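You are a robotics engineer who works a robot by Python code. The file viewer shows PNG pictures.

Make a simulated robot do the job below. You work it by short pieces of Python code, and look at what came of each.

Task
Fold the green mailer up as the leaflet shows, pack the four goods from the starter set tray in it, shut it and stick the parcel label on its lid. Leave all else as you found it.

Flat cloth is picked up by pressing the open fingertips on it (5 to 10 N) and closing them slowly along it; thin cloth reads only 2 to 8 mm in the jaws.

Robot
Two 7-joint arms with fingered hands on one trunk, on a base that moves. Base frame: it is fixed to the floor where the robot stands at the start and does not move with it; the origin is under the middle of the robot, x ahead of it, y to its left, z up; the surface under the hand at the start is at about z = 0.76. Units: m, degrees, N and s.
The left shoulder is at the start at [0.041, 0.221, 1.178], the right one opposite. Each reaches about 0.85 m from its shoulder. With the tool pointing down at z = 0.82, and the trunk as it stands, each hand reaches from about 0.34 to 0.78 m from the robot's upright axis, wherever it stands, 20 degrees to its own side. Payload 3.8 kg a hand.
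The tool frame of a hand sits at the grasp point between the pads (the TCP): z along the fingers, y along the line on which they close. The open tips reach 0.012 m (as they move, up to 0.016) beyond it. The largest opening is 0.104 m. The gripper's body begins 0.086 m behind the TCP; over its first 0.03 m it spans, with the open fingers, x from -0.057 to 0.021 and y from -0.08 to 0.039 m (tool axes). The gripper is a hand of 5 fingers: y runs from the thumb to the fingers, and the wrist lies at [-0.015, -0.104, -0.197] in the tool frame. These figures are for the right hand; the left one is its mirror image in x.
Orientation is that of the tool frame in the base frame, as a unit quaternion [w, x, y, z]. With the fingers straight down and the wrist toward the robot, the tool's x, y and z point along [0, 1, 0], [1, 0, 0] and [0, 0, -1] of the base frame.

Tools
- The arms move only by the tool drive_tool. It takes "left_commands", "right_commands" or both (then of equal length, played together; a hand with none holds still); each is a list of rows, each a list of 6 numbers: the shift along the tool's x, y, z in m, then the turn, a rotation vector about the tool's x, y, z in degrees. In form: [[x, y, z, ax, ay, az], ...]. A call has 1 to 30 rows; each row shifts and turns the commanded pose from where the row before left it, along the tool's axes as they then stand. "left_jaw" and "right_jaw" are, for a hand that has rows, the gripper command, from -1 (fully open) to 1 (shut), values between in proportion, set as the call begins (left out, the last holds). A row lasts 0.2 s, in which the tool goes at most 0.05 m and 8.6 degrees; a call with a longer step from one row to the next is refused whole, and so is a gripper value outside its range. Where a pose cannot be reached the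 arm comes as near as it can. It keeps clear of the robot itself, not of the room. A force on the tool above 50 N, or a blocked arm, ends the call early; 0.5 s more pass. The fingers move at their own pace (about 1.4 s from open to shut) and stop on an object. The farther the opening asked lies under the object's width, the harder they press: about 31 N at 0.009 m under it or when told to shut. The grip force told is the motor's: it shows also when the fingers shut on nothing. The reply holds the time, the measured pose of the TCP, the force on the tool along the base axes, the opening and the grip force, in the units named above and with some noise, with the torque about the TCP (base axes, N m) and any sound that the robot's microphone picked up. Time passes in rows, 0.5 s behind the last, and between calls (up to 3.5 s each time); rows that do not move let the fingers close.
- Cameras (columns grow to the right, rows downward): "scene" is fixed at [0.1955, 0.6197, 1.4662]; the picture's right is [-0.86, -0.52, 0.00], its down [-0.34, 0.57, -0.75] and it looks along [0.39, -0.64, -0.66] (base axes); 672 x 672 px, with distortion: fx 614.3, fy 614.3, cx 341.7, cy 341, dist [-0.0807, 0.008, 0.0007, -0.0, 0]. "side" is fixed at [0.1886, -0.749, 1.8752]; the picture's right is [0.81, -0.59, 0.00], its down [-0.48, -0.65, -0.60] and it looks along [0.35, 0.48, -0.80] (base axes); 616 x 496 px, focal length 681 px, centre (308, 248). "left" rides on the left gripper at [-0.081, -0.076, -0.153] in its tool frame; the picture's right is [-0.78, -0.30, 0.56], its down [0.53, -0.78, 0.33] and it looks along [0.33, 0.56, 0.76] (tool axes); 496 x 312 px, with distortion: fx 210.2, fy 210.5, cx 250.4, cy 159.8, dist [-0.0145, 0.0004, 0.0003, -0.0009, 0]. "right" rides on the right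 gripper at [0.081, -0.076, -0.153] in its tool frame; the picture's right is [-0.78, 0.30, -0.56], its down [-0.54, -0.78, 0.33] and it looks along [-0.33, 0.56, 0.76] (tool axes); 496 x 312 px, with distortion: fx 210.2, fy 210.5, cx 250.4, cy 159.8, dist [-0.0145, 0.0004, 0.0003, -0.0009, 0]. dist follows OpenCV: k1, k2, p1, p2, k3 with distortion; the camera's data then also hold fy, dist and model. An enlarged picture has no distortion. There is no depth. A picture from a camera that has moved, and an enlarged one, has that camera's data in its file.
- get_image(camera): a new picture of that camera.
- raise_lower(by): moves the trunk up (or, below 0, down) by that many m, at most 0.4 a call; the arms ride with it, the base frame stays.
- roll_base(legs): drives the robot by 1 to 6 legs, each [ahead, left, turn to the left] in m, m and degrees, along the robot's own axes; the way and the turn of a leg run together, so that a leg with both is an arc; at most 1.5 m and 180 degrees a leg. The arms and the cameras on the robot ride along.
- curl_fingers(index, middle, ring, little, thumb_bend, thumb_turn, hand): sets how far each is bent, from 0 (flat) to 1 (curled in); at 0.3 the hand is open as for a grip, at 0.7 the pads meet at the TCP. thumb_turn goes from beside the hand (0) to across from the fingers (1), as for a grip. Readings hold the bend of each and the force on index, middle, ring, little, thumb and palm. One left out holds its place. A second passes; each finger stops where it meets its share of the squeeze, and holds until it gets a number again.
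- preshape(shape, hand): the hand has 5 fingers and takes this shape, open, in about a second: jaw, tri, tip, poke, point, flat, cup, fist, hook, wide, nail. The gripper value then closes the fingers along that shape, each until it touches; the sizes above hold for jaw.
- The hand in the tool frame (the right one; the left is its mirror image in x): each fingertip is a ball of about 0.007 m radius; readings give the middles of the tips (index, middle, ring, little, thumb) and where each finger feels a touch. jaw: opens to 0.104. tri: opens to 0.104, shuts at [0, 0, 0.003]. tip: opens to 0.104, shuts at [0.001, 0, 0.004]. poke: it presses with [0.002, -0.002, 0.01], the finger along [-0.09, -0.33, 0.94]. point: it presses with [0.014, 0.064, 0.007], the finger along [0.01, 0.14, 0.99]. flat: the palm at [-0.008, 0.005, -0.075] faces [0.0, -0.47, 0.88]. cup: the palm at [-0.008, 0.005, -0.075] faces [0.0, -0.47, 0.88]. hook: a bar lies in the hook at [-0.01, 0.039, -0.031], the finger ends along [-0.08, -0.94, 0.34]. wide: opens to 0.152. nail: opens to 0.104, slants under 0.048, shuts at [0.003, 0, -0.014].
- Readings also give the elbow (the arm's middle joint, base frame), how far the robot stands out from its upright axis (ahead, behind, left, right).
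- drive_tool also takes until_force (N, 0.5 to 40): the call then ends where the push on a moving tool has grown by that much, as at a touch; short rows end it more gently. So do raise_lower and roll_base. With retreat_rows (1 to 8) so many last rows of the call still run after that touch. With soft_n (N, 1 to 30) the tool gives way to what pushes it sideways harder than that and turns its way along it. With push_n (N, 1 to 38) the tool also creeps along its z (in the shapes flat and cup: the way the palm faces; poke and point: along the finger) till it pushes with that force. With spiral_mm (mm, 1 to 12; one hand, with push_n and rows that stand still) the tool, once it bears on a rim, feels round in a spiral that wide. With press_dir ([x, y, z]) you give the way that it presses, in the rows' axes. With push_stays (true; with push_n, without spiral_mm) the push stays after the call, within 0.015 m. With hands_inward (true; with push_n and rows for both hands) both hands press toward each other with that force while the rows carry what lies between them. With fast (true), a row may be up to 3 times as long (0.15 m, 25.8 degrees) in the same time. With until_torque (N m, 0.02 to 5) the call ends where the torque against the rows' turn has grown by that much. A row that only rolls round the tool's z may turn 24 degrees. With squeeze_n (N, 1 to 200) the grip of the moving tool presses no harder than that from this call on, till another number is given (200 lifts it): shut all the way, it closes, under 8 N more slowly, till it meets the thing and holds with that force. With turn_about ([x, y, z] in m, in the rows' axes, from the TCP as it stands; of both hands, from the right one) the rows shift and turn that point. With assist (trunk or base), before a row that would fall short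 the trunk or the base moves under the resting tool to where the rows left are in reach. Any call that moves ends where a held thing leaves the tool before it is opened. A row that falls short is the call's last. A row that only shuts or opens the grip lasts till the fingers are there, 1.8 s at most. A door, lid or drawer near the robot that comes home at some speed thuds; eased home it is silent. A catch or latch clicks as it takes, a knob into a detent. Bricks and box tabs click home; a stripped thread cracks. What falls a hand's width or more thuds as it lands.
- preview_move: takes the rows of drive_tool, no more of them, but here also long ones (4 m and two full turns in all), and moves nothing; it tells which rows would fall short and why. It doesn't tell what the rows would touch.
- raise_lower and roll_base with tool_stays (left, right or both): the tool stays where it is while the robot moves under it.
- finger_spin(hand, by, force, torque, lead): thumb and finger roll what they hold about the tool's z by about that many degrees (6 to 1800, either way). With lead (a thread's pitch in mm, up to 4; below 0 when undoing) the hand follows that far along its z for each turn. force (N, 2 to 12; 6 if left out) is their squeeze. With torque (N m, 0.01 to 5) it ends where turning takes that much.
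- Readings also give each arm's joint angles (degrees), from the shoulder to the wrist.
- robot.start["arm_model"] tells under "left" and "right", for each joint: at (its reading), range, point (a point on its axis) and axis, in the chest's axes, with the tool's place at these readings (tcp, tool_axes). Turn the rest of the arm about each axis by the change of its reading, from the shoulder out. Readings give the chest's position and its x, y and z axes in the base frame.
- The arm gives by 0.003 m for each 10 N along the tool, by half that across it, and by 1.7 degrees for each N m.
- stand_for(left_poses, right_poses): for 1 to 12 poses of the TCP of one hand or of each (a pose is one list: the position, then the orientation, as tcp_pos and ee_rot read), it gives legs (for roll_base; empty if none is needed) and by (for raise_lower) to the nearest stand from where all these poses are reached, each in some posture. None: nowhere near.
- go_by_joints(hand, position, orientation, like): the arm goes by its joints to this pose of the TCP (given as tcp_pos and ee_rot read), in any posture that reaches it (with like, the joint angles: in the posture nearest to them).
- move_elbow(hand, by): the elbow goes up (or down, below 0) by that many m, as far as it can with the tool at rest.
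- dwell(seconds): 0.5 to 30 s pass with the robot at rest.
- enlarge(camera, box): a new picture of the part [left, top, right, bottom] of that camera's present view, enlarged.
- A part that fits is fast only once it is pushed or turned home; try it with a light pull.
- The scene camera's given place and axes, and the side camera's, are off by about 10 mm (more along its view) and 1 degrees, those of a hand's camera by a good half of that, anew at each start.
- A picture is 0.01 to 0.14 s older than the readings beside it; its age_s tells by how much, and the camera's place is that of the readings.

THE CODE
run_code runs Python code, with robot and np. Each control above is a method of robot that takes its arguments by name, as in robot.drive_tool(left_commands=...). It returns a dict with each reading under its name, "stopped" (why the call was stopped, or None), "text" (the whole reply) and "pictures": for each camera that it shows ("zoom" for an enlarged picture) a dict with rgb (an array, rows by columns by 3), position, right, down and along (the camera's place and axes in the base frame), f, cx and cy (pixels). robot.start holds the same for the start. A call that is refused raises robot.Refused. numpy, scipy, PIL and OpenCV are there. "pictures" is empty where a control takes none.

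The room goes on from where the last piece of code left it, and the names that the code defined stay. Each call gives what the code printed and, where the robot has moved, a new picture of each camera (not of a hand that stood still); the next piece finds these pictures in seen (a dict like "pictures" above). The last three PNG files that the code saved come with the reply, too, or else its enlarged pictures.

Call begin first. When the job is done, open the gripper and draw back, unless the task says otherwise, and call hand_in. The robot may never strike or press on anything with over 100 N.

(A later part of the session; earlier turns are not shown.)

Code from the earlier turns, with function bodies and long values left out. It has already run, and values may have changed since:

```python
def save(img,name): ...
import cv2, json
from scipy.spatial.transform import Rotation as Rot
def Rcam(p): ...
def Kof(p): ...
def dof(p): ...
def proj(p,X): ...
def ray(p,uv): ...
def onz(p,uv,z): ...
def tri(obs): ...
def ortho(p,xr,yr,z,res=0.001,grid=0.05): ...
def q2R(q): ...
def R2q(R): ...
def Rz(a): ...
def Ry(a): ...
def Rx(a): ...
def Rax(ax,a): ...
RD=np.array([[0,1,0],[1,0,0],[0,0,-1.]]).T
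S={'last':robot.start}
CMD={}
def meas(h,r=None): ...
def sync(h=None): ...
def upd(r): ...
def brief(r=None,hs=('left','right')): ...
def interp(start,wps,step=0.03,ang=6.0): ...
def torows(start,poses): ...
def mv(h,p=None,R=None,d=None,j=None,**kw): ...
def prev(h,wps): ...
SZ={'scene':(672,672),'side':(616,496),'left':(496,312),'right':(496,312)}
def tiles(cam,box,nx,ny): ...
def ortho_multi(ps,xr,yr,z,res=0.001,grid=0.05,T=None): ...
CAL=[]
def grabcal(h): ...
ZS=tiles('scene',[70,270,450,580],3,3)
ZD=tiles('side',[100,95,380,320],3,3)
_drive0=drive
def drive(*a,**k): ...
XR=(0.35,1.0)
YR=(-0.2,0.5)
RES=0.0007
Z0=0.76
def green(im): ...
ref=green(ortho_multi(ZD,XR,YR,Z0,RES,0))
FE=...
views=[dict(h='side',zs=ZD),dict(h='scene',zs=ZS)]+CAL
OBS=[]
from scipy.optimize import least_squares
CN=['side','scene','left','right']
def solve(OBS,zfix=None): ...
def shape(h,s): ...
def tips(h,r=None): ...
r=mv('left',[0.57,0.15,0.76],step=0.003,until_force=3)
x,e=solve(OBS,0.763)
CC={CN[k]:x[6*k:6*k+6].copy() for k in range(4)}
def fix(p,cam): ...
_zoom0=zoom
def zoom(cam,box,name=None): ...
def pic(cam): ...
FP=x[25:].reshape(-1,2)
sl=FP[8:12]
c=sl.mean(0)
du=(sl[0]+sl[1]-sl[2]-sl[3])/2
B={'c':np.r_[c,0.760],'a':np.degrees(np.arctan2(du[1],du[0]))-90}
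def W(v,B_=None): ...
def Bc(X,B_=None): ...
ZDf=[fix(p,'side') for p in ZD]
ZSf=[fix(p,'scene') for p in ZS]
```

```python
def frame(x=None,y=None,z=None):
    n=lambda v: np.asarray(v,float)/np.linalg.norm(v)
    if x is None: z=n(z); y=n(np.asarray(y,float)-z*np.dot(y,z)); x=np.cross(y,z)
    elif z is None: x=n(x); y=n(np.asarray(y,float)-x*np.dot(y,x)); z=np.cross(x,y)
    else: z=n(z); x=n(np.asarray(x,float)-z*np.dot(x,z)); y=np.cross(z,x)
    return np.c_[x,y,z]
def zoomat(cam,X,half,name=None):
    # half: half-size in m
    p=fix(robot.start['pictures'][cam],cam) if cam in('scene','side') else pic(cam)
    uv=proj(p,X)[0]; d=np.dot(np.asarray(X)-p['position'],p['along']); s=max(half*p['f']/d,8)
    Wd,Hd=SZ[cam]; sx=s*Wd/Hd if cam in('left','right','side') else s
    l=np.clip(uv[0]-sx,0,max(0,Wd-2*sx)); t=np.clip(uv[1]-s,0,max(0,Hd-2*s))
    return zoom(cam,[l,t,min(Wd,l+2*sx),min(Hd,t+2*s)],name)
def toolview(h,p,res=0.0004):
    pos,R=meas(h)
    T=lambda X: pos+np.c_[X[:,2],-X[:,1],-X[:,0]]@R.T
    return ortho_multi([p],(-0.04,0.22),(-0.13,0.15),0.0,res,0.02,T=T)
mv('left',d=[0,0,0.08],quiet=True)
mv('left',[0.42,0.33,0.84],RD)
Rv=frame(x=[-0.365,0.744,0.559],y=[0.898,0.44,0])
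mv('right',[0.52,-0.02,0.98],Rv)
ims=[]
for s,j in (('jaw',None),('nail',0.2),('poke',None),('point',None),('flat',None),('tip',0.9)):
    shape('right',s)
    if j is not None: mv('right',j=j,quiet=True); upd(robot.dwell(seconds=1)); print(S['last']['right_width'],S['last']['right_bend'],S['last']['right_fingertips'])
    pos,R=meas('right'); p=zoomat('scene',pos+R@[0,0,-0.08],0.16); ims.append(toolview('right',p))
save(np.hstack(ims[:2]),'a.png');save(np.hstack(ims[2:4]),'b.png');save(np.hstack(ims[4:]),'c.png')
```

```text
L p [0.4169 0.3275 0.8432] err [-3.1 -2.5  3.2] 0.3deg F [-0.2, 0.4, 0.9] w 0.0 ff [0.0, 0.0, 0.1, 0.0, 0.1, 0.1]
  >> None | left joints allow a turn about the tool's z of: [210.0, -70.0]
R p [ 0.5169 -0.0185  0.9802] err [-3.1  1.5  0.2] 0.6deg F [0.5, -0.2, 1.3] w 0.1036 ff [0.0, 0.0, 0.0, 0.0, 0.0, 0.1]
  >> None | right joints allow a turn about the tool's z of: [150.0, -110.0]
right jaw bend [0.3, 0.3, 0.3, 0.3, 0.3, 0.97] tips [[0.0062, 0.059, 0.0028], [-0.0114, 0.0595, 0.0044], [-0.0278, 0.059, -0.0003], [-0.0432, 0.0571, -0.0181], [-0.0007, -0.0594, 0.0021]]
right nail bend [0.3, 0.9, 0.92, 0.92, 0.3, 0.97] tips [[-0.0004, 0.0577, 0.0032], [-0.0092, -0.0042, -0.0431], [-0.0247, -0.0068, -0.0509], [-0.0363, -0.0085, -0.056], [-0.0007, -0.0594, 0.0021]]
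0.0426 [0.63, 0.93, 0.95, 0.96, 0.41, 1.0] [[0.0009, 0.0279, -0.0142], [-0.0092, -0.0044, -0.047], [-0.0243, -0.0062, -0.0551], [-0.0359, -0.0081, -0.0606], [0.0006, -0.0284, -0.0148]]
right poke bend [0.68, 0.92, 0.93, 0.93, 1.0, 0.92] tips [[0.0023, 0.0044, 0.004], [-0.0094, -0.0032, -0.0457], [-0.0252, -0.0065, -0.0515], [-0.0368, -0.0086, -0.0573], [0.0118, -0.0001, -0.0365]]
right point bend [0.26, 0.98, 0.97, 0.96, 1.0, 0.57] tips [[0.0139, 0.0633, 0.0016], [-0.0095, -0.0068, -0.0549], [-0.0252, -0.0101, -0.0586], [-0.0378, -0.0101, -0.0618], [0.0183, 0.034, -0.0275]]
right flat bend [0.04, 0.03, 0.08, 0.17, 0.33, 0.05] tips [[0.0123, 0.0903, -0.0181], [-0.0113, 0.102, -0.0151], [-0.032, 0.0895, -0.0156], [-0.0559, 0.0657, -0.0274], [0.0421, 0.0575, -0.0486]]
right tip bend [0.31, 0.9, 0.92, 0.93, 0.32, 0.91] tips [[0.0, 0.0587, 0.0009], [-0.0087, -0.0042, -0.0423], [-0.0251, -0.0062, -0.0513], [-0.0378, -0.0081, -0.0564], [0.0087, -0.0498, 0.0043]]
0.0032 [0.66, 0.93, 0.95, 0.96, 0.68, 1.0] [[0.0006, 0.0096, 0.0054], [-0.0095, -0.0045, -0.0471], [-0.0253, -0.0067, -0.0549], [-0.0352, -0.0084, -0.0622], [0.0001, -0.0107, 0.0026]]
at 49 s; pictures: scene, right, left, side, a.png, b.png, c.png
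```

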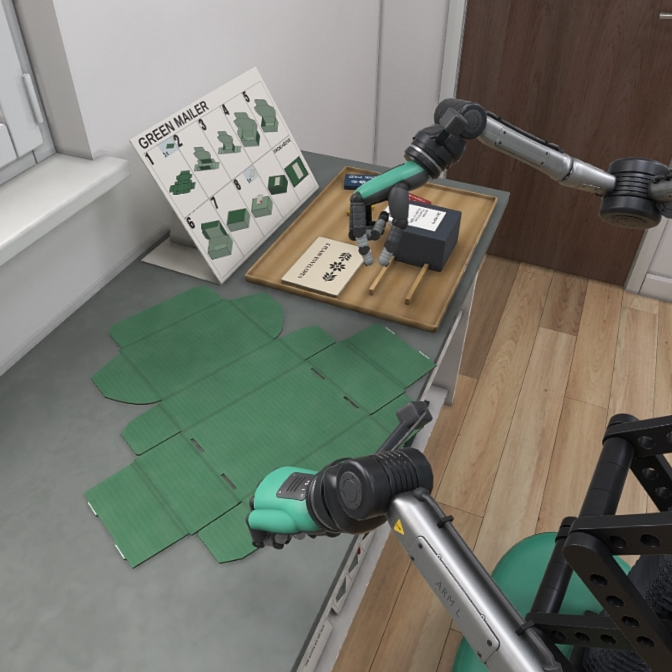

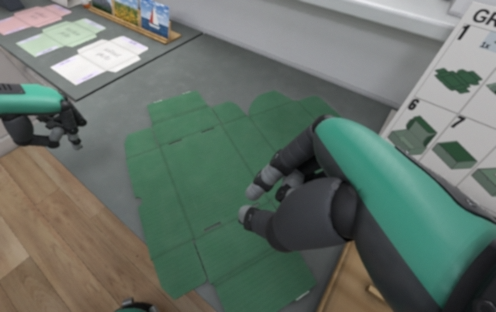

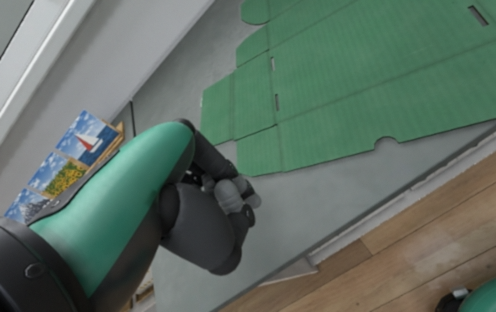

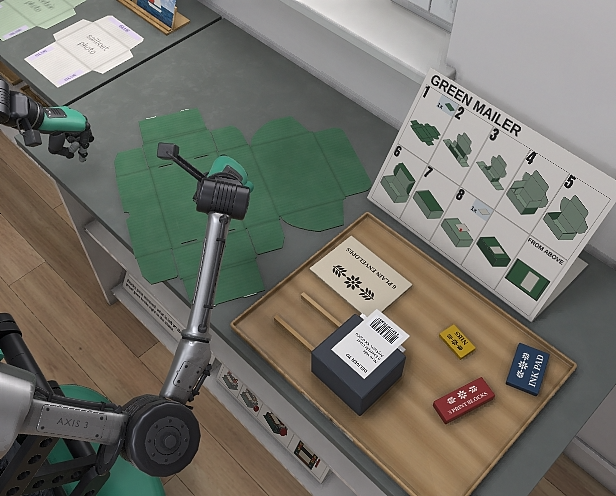

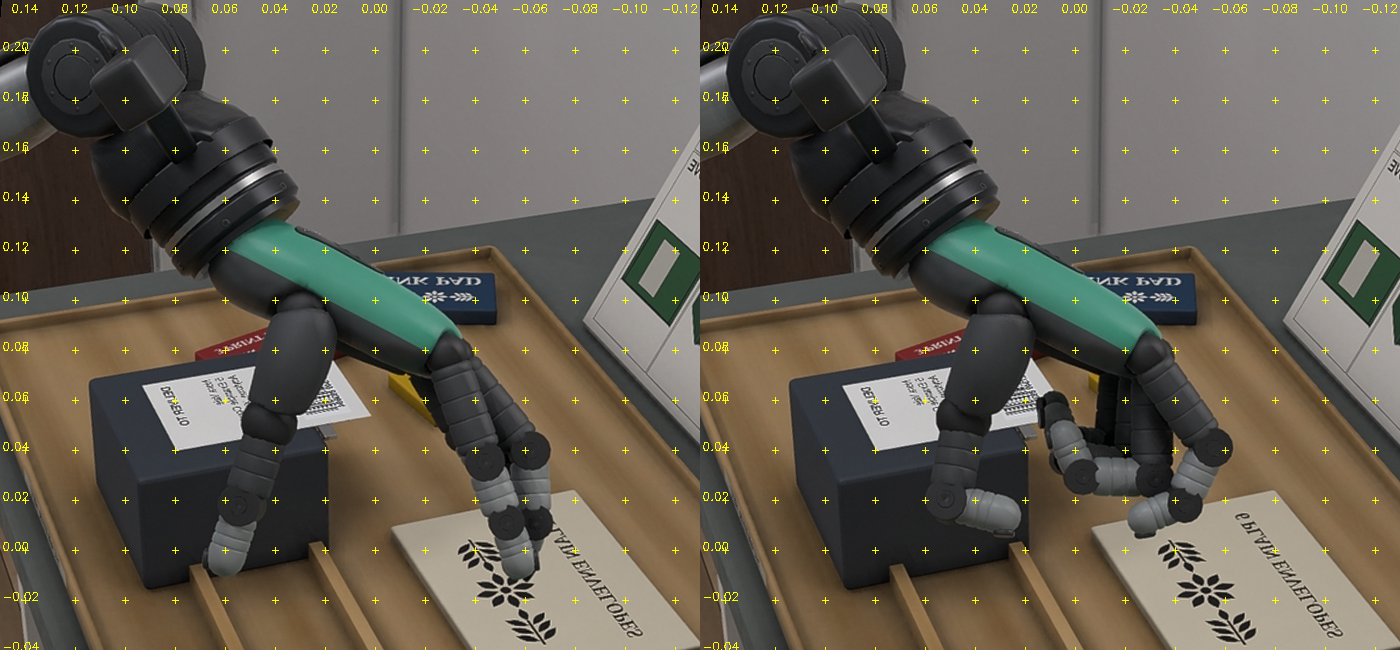

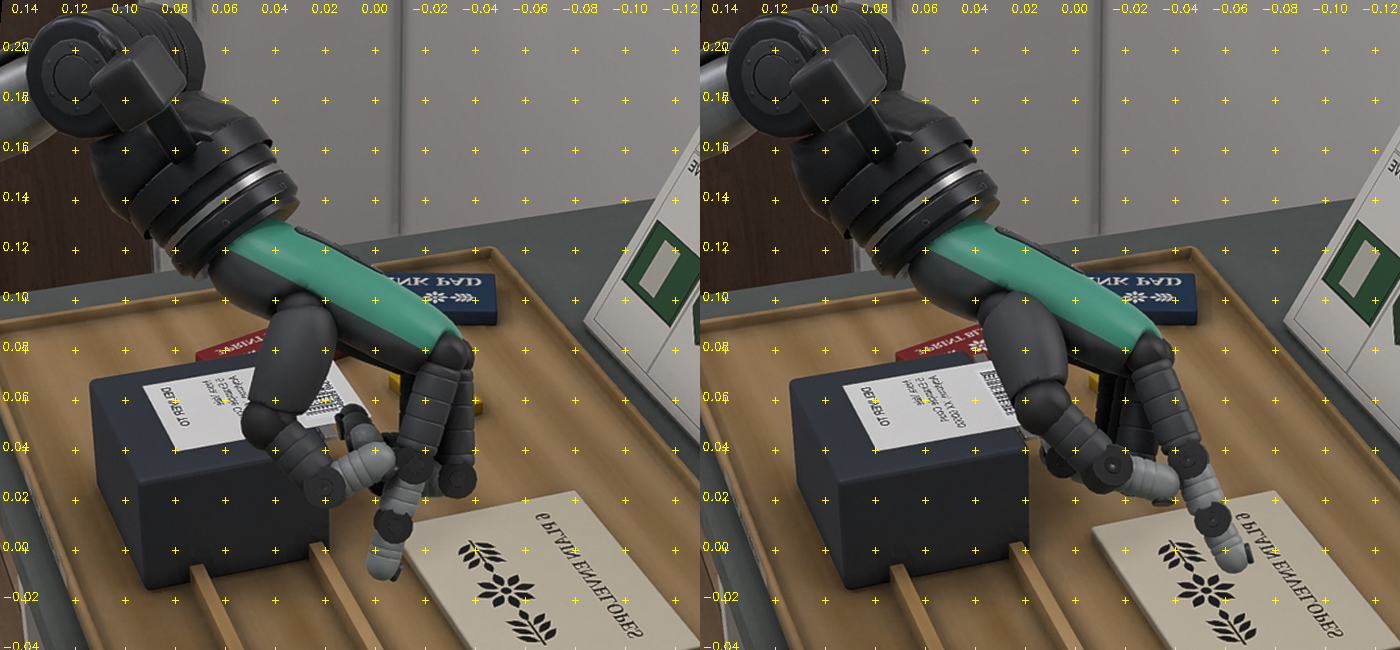

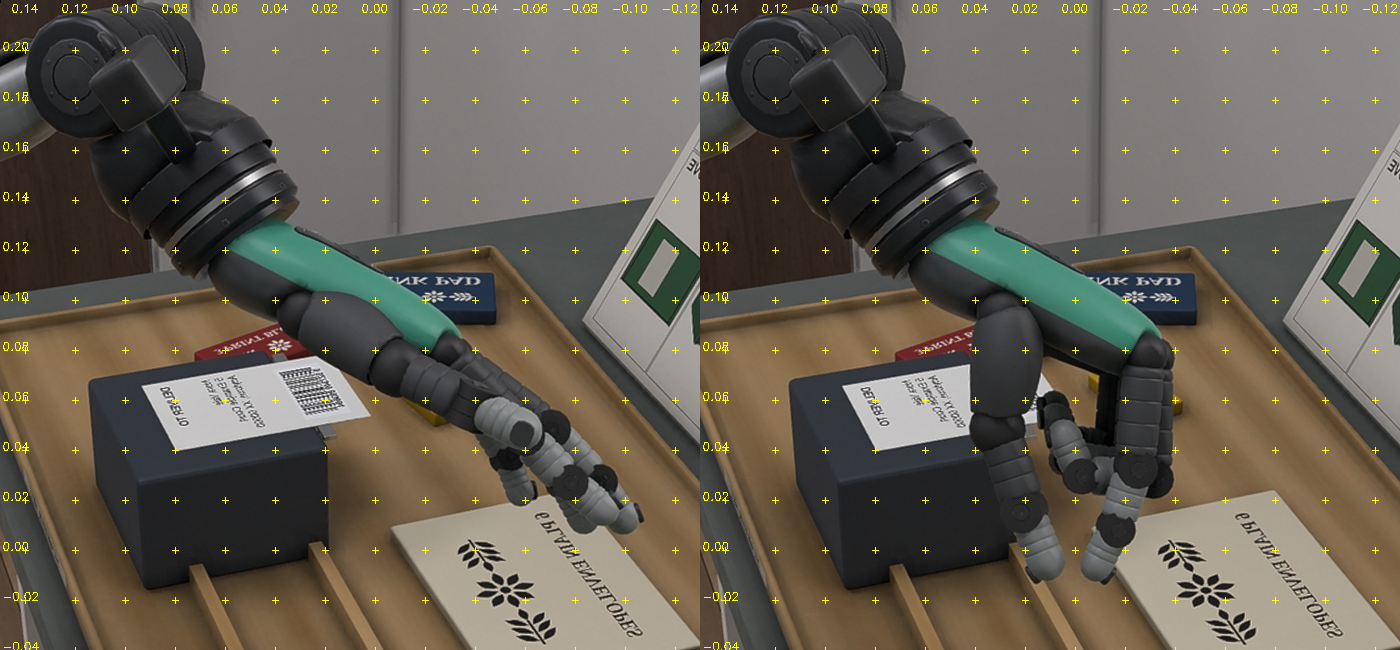

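```python
shape('right','jaw')
mv('right',[0.36,-0.38,1.0],RD)
ZT=tiles('side',[0,0,616,496],3,3)
save(ortho_multi(ZT,(0.2,1.2),(-0.75,0.85),0.76,0.001),'a.png')
ZT0=ZT
ZTray0=tiles('side',[225,205,585,496],3,3); ZTrayS0=tiles('scene',[240,160,510,340],3,2)
save(ortho_multi(ZTray0,(0.42,0.97),(-0.7,-0.08),0.765,0.0005,0.02),'b.png')
```

```text
right jaw bend [0.31, 0.35, 0.35, 0.39, 0.33, 0.97] tips [[0.0037, 0.0587, 0.0027], [-0.0103, 0.0522, 0.0051], [-0.028, 0.0518, 0.0021], [-0.0431, 0.0496, -0.015], [0.0002, -0.0581, 0.0017]]
R p [ 0.3599 -0.3802  1.    ] err [-0.1 -0.2  0. ] 0.3deg F [0.0, -0.4, 0.7] w 0.097 ff [0.1, 0.0, 0.0, 0.0, 0.0, 0.0]
  >> None | right joints allow a turn about the tool's z of: [150.0, 0.0]
at 63 s; pictures: scene, right, side, a.png, b.png
```

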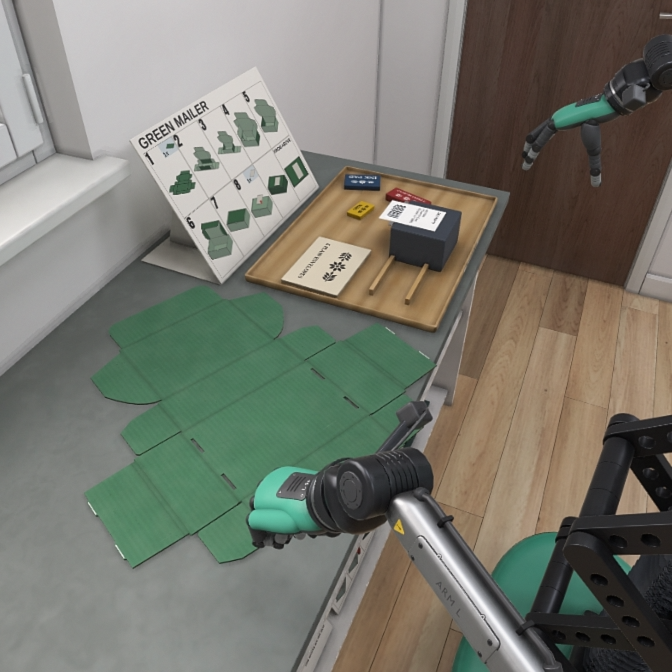

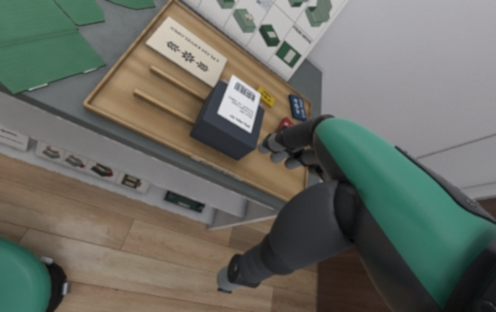

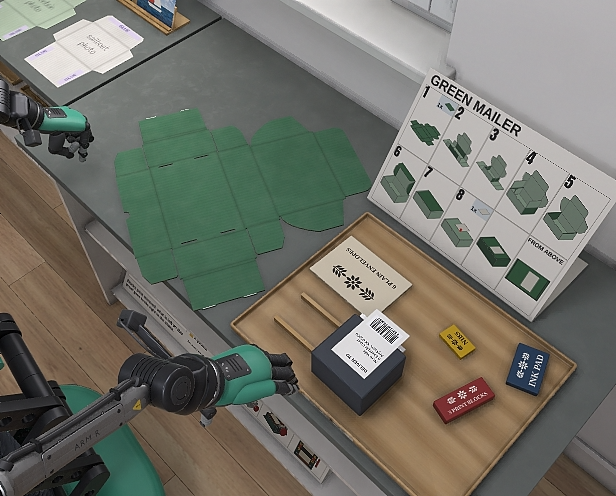

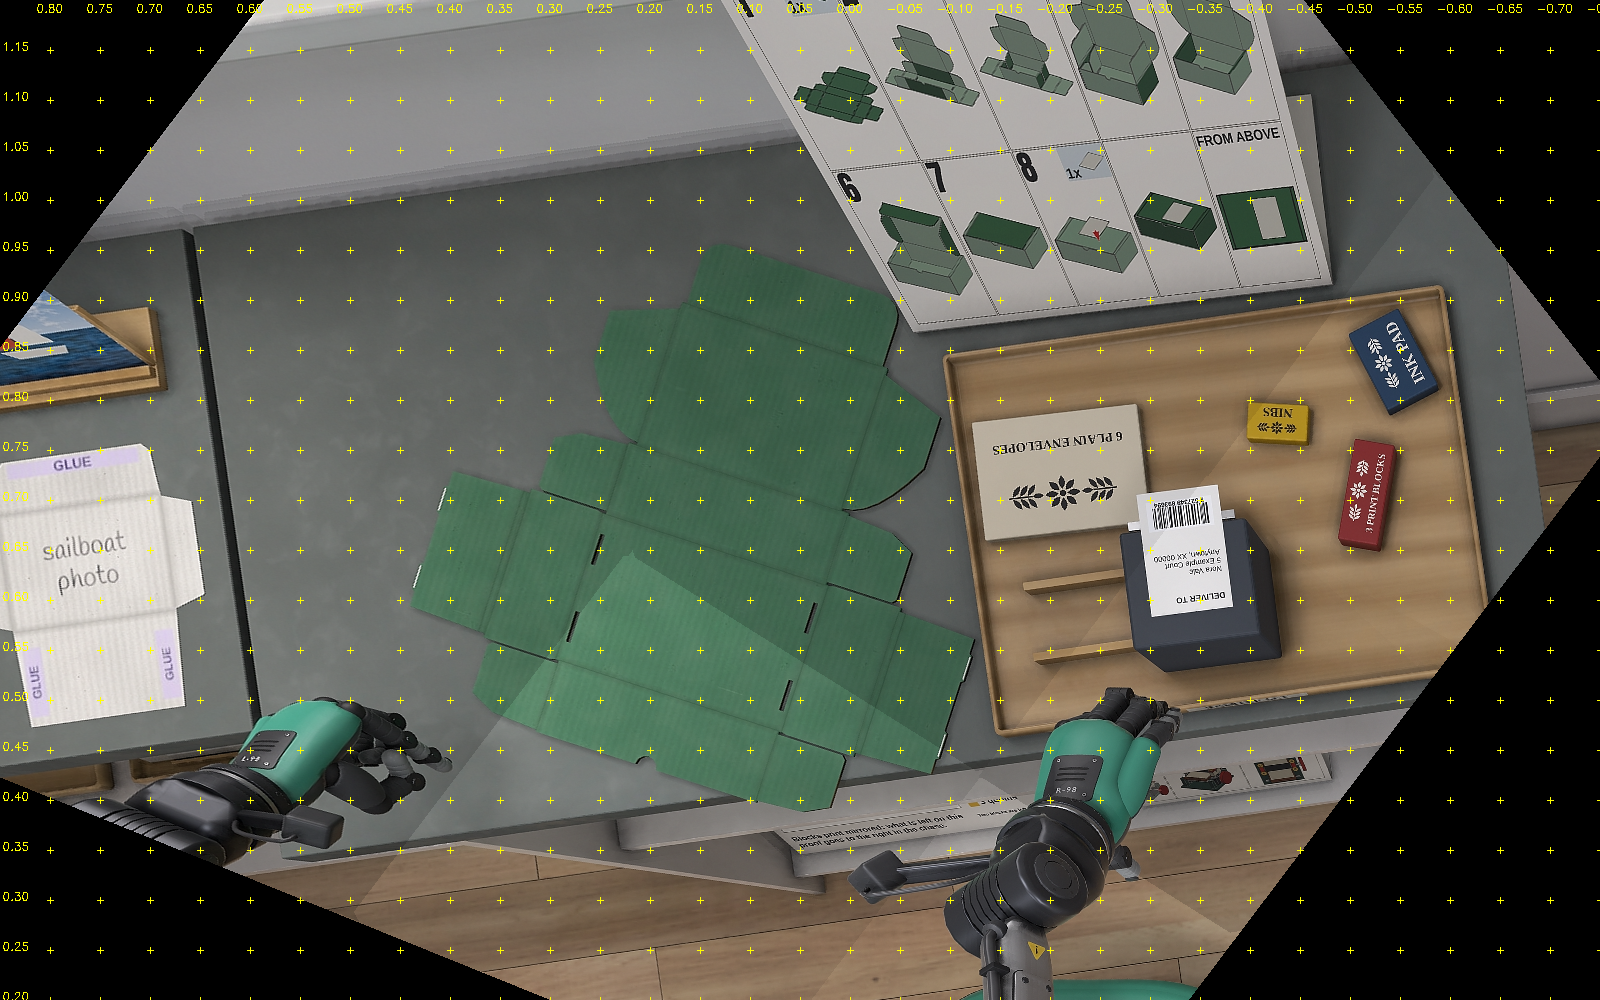

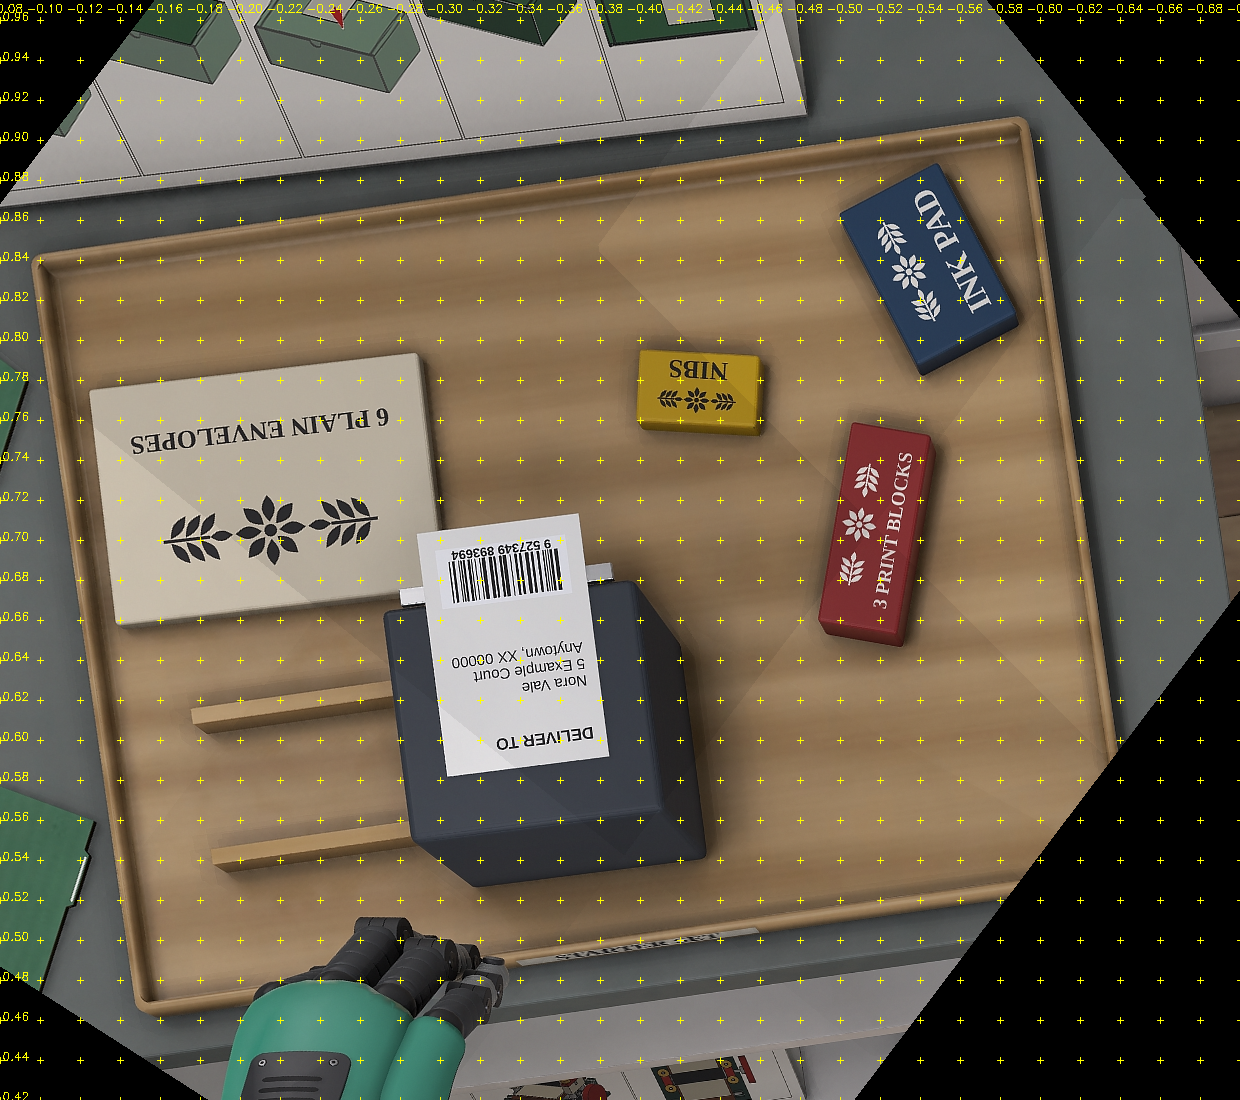

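```python
TA=8.1; RT=Rz(TA)
def TW(v): return RT@np.asarray(v,float)
def WT(v): return RT.T@np.asarray(v,float)
def roll(legs,**k):
    r=upd(robot.roll_base(legs=legs,**k)); sync(); print('base',r['robot x, y, heading'],r['stopped']); return r
def goto_base(X,Y,h=TA,**k):
    x,y,a=S['last']['robot x, y, heading']; t=TW([X,Y,0]); d=Rz(a).T@(t-[x,y,0])
    legs=[[float(d[0]),float(d[1]),0]]
    if abs(h-a)>0.7: legs.append([0,0,float(h-a)])
    return roll(legs,**k)
shape('left','jaw')
mv('left',d=[0.02,-0.03,0.05],quiet=True)
goto_base(-0.01,0.15)
Rb=Rz(B['a'])@RD
mv('left',W([0,0,0.05]),Rb)
print(tips('left'))
```

```text
left jaw bend [0.31, 0.35, 0.37, 0.39, 0.36, 0.98] tips [[-0.0058, 0.0575, 0.0023], [0.0111, 0.0519, 0.0038], [0.0269, 0.0507, 0.0018], [0.0429, 0.0497, -0.0153], [0.0, -0.0564, 0.0016]]
base [-0.0328, 0.139, 7.9] None
L p [0.5763 0.1564 0.8095] err [-0.6  0.8 -0.5] 0.3deg F [-0.4, -1.3, -0.7] w 0.1013 ff [0.1, 0.0, 0.0, 0.0, 0.0, 0.0]
  >> None | left joints allow a turn about the tool's z of: [50.0, -70.0]
[[0.631  0.1328 0.8079]
 [0.6346 0.1492 0.8064]
 [0.6413 0.1638 0.8095]
 [0.6421 0.18   0.8278]
 [0.52   0.1746 0.8071]]
at 74 s; pictures: scene, right, left, side
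```

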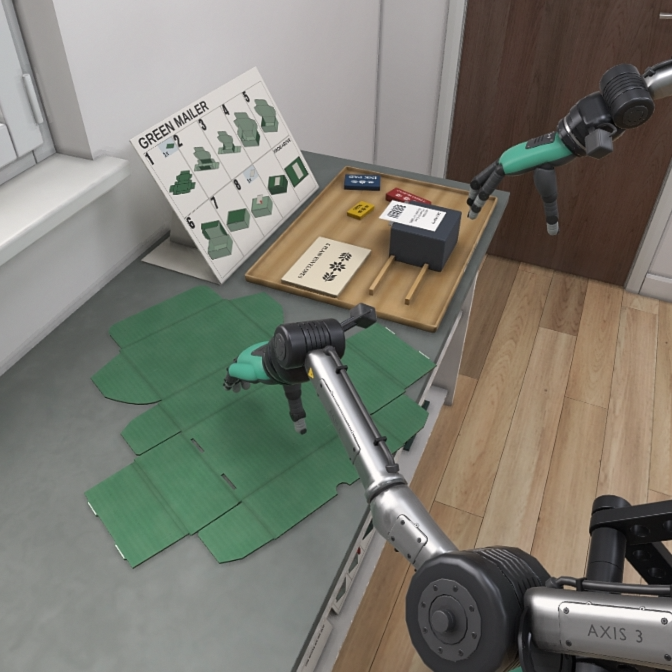

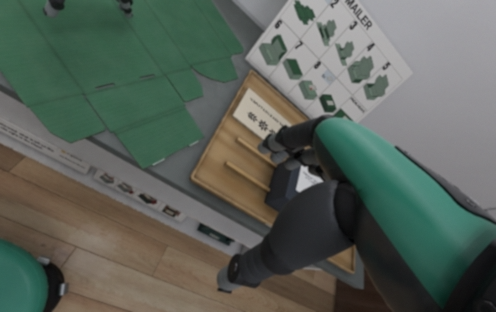

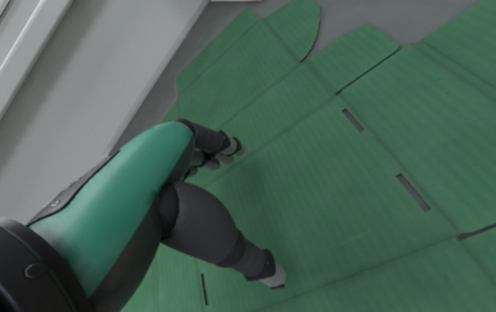

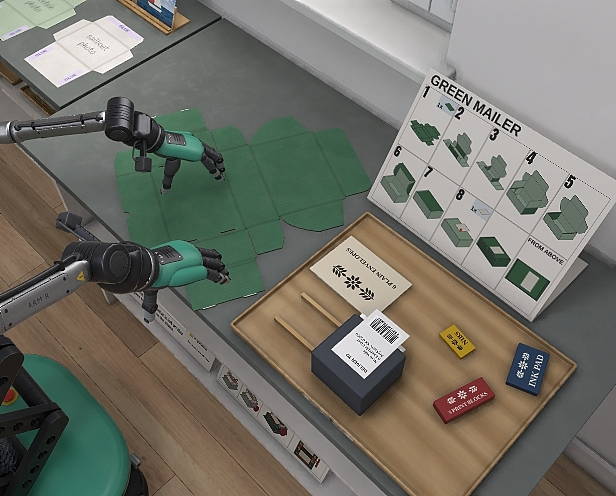

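```python
# ---- model of the mailer (box frame: x back, y left)
def hingeT(pt,ax,a):
    M=np.eye(4); R=Rax(ax,a) if a else np.eye(3); M[:3,:3]=R; M[:3,3]=np.array(pt)-R@np.array(pt); return M
HZ=0.0015
PAN={}
def addp(n,par,pt,ax,poly): PAN[n]=(par,(pt[0],pt[1],HZ),ax,np.array([(a,b,HZ) for a,b in poly]))
addp('base',None,(0,0),(1,0,0),[(-.0765,-.118),(.0765,-.118),(.0765,.118),(-.0765,.118)])
addp('F','base',(-.0765,0),(0,1,0),[(-.0765,-.115),(-.0765,.115),(-.151,.115),(-.151,.01),(-.141,0),(-.151,-.01),(-.151,-.115)])
addp('K','base',(.0765,0),(0,-1,0),[(.0765,-.115),(.0765,.115),(.151,.115),(.151,-.115)])
addp('lid','K',(.151,0),(0,-1,0),[(.151,-.107),(.151,.107),(.3005,.107),(.3005,-.107)])
addp('tuck','lid',(.3005,0),(0,-1,0),[(.3005,-.102),(.3005,.102),(.350,.102),(.363,.097),(.369,.084),(.369,-.084),(.363,-.097),(.350,-.102)])
for s,n in ((1,'L'),(-1,'R')):
    addp('Fe'+n,'F',(0,s*.115),(s,0,0),[(-.0795,s*.115),(-.0795,s*.183),(-.084,s*.187),(-.134,s*.187),(-.146,s*.162),(-.149,s*.115)])
    addp('Ke'+n,'K',(0,s*.115),(s,0,0),[(.0795,s*.115),(.0795,s*.183),(.084,s*.187),(.134,s*.187),(.146,s*.162),(.149,s*.115)])
    addp('S'+n,'base',(0,s*.118),(s,0,0),[(-.0775,s*.118),(.0775,s*.118),(.0775,s*.193),(-.0775,s*.193)])
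    addp('P'+n,'S'+n,(0,s*.193),(s,0,0),[(-.074,s*.193),(.074,s*.193),(.074,s*.2),(-.074,s*.2)])
    addp('I'+n,'P'+n,(0,s*.2),(s,0,0),[(-.074,s*.2),(.074,s*.2),(.0705,s*.273),(.055,s*.273),(.053,s*.276),(.028,s*.276),(.026,s*.273),(-.026,s*.273),(-.028,s*.276),(-.053,s*.276),(-.055,s*.273),(-.0705,s*.273)])
    addp('D'+n,'lid',(0,s*.107),(s,0,0),[(.154,s*.107),(.156,s*.12),(.168,s*.139),(.19,s*.158),(.216,s*.173),(.270,s*.173),(.294,s*.107)])
A={k:0.0 for k in PAN}
def PT(n,A_=None):
    A_=A_ or A; par,pt,ax,_=PAN[n]
    return np.eye(4) if par is None else PT(par,A_)@hingeT(pt,ax,A_[n])
def onp(n,v,A_=None):
    M=PT(n,A_); return np.asarray(v,float)@M[:3,:3].T+M[:3,3]
def overlay(p,name=None,A_=None,B_=None,scale=1,only=None):
    im=np.ascontiguousarray(p['rgb']).astype(np.uint8).copy()
    if scale!=1: im=cv2.resize(im,None,fx=scale,fy=scale,interpolation=cv2.INTER_CUBIC)
    for n in (only or PAN):
        X=W(onp(n,PAN[n][3],A_),B_); uv=(proj(p,X)+0.5)*scale-0.5
        if (uv<-5e3).any(): continue
        cv2.polylines(im,[np.round(uv*16).astype(np.int32)],True,(255,60,255),1,cv2.LINE_AA,4)
    if name: save(im,name)
    return im
def look(half=0.3,c=(0.05,0,0.03),cams=('scene','side'),ov=True):
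    out={}
    for cam,nm in zip(cams,('a.png','b.png','c.png')):
        p=zoomat(cam,W(c),half); out[cam]=p
        if ov: overlay(p,nm)
        else: save(p['rgb'],nm)
    return out
r=mv('left',W([0,0,0.020]),quiet=True)
r=mv('left',W([0,0,0.005]),step=0.002,until_force=5)
p0,R0=CMD['left']; z=p0[2]-0.0007
t1=TW([0.593,0.13,z]); t2=TW([0.555,0.15,z])
r=drive(L=[([p0[0],p0[1],z],R0),(t1,R0),(t2,Rz(TA)@RD)],step=0.008,ang=2)
B={'c':np.r_[t2[:2],0.76],'a':TA}
look(0.36,(0.08,0,0))
```

```text
L p [0.5757 0.1562 0.7743] err [0. 0. 0.] 0.0deg F [-0.4, -0.1, 1.1] w 0.1039 ff [0.0, 1.8, 0.0, 0.0, 0.0, 0.1]
  >> stopped in row 7 (left hand): the force on the tool changed by as much as was asked; the commanded pose now lies on the row's line, as far along as the tool got | left joints allow a turn about the tool's z of: [50.0, -60.0] / stopped in row 7 (left hand): the force on the tool changed by as much as was asked; the commanded pose now lies on the row's line, as far along as the tool got
L p [0.5318 0.2263 0.7735] err [ 3.5 -0.4 -0.1] 0.3deg F [0.8, -1.4, 4.7] w 0.1036 ff [0.1, 4.3, 0.0, 0.0, 0.1, 0.0]
  >> None | left joints allow a turn about the tool's z of: [100.0, -70.0]
at 85 s; pictures: scene, left, side, a.png, b.png
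```

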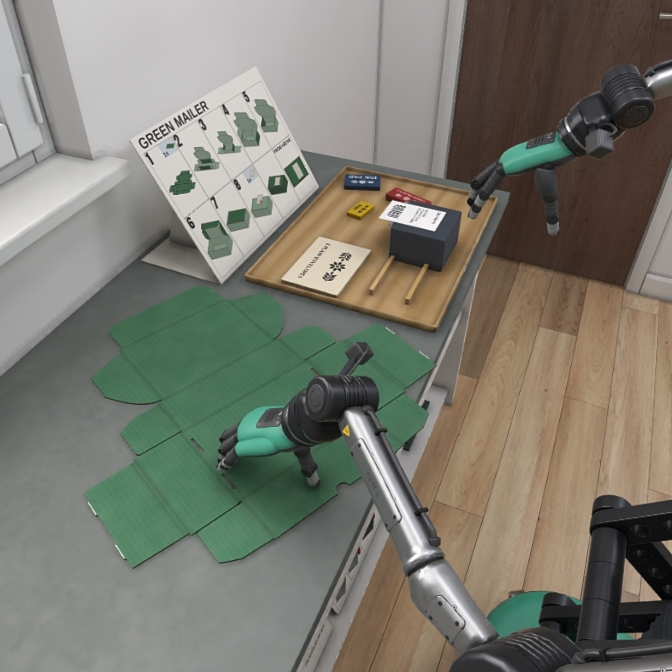

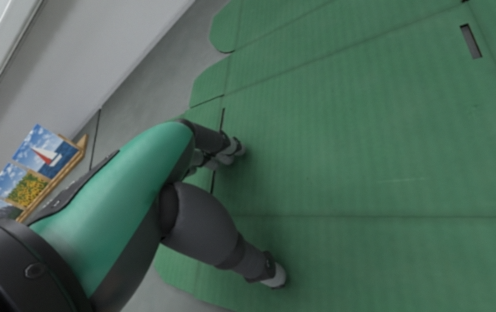

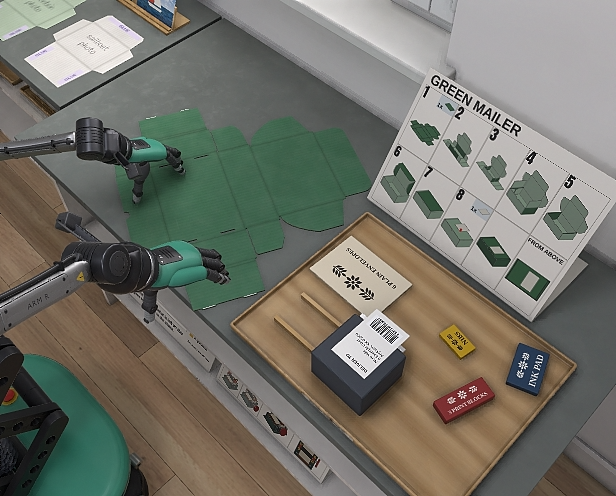

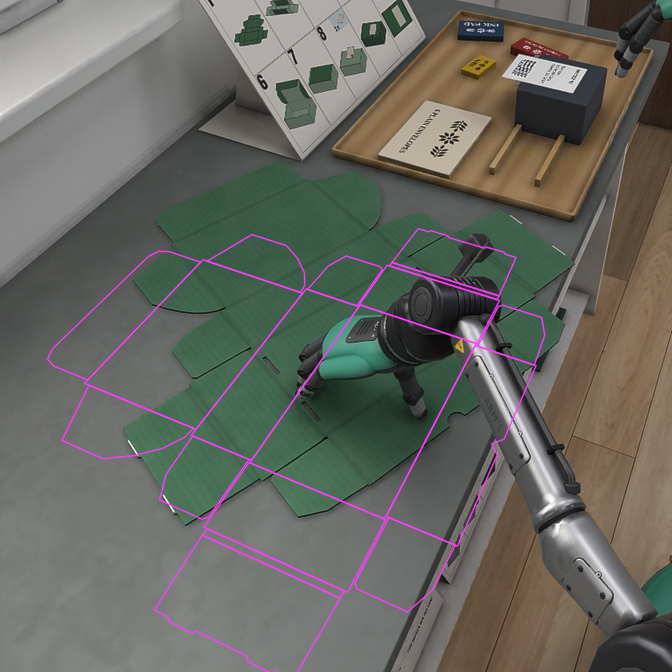

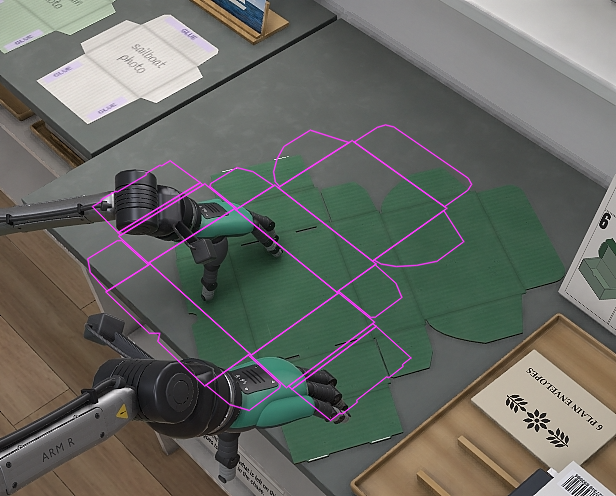

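```python
print(S['last']['left_touch'])
def brief(r=None,hs=('left','right')):
    r=r or S['last']
    for h in hs:
        p,R=meas(h,r); e=p-CMD[h][0]; ea=np.degrees(Rot.from_matrix(R@CMD[h][1].T).magnitude())
        print(h[0].upper(),'box',np.round(Bc(p)*1000,1),'err',np.round(e*1000,1),'%.1fd'%ea,'Fbox',np.round(np.array(r[h+'_force'])@Rz(B['a']),1),'w',r[h+'_width'],'ff',r[h+'_finger forces'])
    ex=[l for l in r['text'].split('\n') if l.strip() and not any(l.startswith(s) for s in ('left_','right_','clock','trunk travel','robot x','stands out','chest ','left joints allow','right joints allow'))]
    if ex: print('  >>',' / '.join(l[:230] for l in ex))
B={'c':np.r_[FP[8:12].mean(0),0.760],'a':-17.93}
mv('left',d=[0,0,0.03],quiet=True)
shape('left','wide')
mv('left',W([0,0,0.03]),Rz(B['a'])@RD)
print(Bc(tips('left')))
r=mv('left',W([0,0,-0.01]),step=0.0015,until_force=4)
print(Bc(tips('left')),r.get('left_touch'))
```

```text
[None, [0.0085, 0.0621, 0.0111], None, None, None]
left wide bend [0.14, 0.17, 0.16, 0.08, 0.0, 1.0] tips [[-0.0062, 0.0818, -0.0145], [0.0114, 0.0812, -0.0124], [0.0272, 0.0801, -0.0131], [0.0443, 0.0723, -0.0304], [-0.0004, -0.0826, -0.0137]]
L box [ 2.5  1.8 28. ] err [ 2.9  0.9 -2. ] 0.7d Fbox [ 0.1 -0.6  0.6] w 0.1513 ff [0.1, 0.1, 0.1, 0.1, 0.0, 0.0]
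[[ 0.0855 -0.004   0.0417]
 [ 0.0851  0.0133  0.0409]
 [ 0.0867  0.0291  0.0435]
 [ 0.0773  0.0474  0.063 ]
 [-0.081   0.0017  0.0442]]
L box [ 1.7  0.8 -2.2] err [0. 0. 0.] 0.0d Fbox [0.1 0.3 0.1] w 0.1514 ff [0.0, 0.9, 0.0, 0.1, 0.0, 0.0]
  >> stopped in row 25 (left hand): the force on the tool changed by as much as was asked; the commanded pose now lies on the row's line, as far along as the tool got
[[ 0.0846 -0.005   0.0124]
 [ 0.0837  0.0119  0.0119]
 [ 0.0858  0.0281  0.0143]
 [ 0.0783  0.0466  0.0342]
 [-0.0819  0.0007  0.0131]] [None, [0.01, 0.0877, -0.007], None, None, None]
at 96 s; pictures: scene, left, side
```

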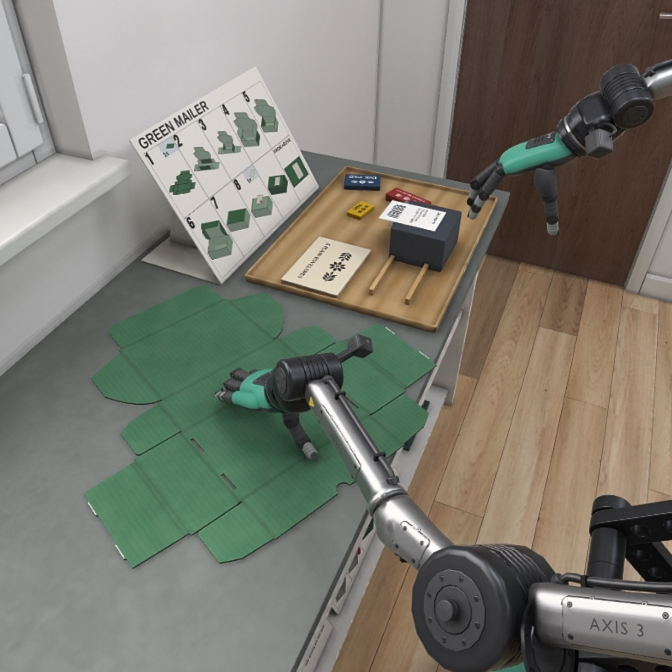

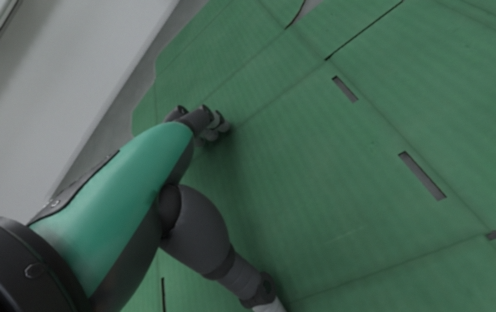

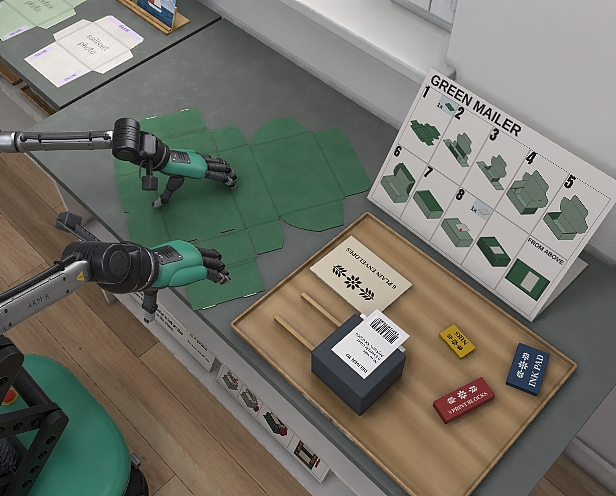

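```python
r=mv('left',d=[0,0,-0.003],step=0.001); print(Bc(tips('left')),r.get('left_touch'))
r=mv('left',d=TW([0,0.025,0]),step=0.004); print(Bc(tips('left')),r.get('left_touch'))
look(0.36,(0.08,0,0));
```

```text
L box [ 1.7  1.1 -2.2] err [0.1 0.3 3. ] 0.2d Fbox [0.2 0.5 5.1] w 0.1514 ff [0.0, 4.2, 0.0, 0.1, 0.0, 0.0]
[[ 0.0846 -0.0044  0.0127]
 [ 0.0846  0.0132  0.0117]
 [ 0.0857  0.0287  0.0146]
 [ 0.078   0.0471  0.0344]
 [-0.0819  0.0007  0.0128]] [None, [0.0105, 0.0878, -0.0065], None, None, None]
L box [-8.  22.1 -2.9] err [ 0.8 -1.5  2.3] 0.4d Fbox [ 0.6 -1.7  2.1] w 0.1514 ff [0.0, 3.4, 0.1, 0.1, 0.0, 0.0]
[[ 0.0748  0.0158  0.012 ]
 [ 0.0749  0.0334  0.011 ]
 [ 0.0762  0.0489  0.0139]
 [ 0.0688  0.0674  0.0337]
 [-0.0917  0.0226  0.0121]] [None, [0.01, 0.0867, -0.0064], None, None, None]
at 102 s; pictures: scene, left, side, a.png, b.png
```

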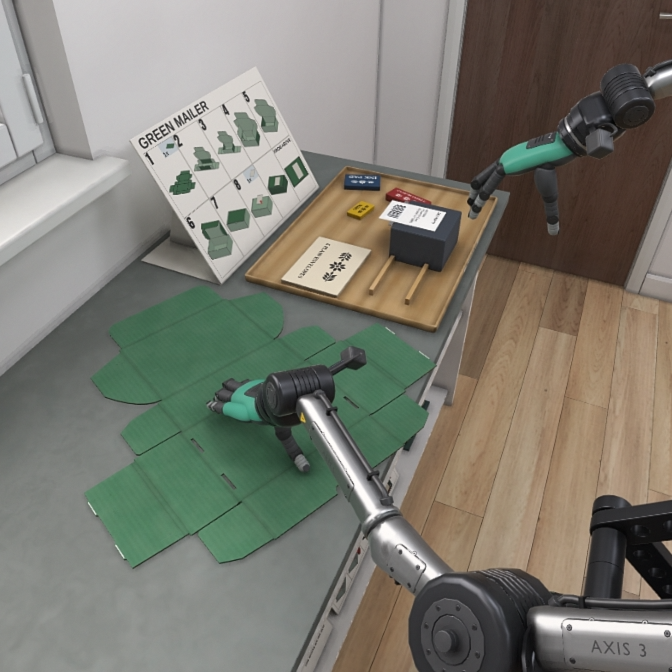

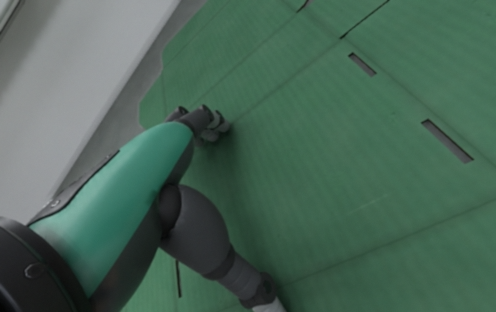

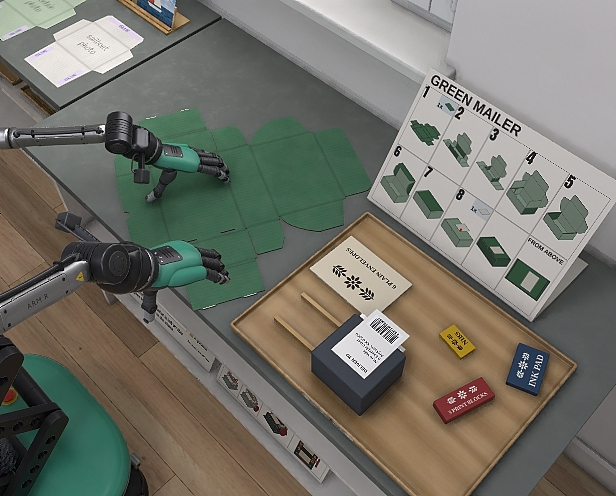

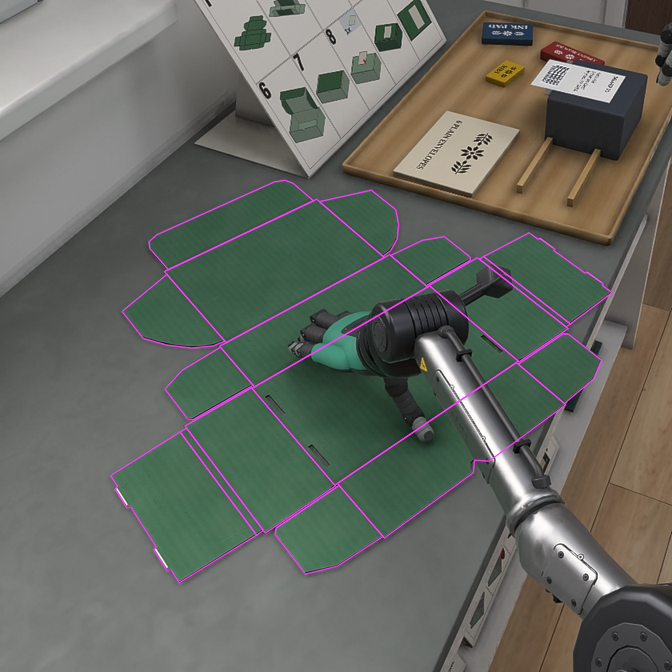

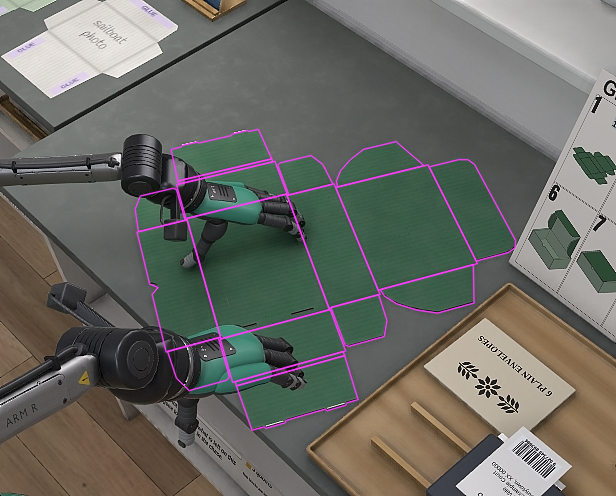

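```python
def curl(h,**k):
    r=upd(robot.curl_fingers(hand=h,**k)); print(h,'bend',r[h+'_bend'],'tips',r[h+'_fingertips']); return r
mv('left',d=[0,0,0.02],quiet=True)
curl('left',index=0,middle=0,ring=0,little=0,thumb_bend=0,thumb_turn=1)
mv('left',W([0,0,0.015]),Rz(B['a'])@RD)
print(Bc(tips('left')))
```

```text
left bend [0.0, 0.09, 0.0, 0.0, 0.09, 1.0] tips [[-0.0124, 0.0958, -0.0247], [0.0102, 0.0931, -0.0096], [0.0316, 0.0967, -0.0227], [0.055, 0.0754, -0.0362], [-0.003, -0.0776, -0.0073]]
L box [-0.1 -1.  13.7] err [-0.4 -0.9 -1.3] 0.6d Fbox [ 0.3 -0.6  0.8] w 0.1606 ff [0.0, 0.0, 0.1, 0.0, 0.0, 0.0]
[[ 0.0958 -0.0138  0.0375]
 [ 0.1059  0.0085  0.0317]
 [ 0.0988  0.0304  0.0369]
 [ 0.0775  0.0522  0.0499]
 [-0.0777 -0.0035  0.0217]]
at 107 s; pictures: scene, left, side
```

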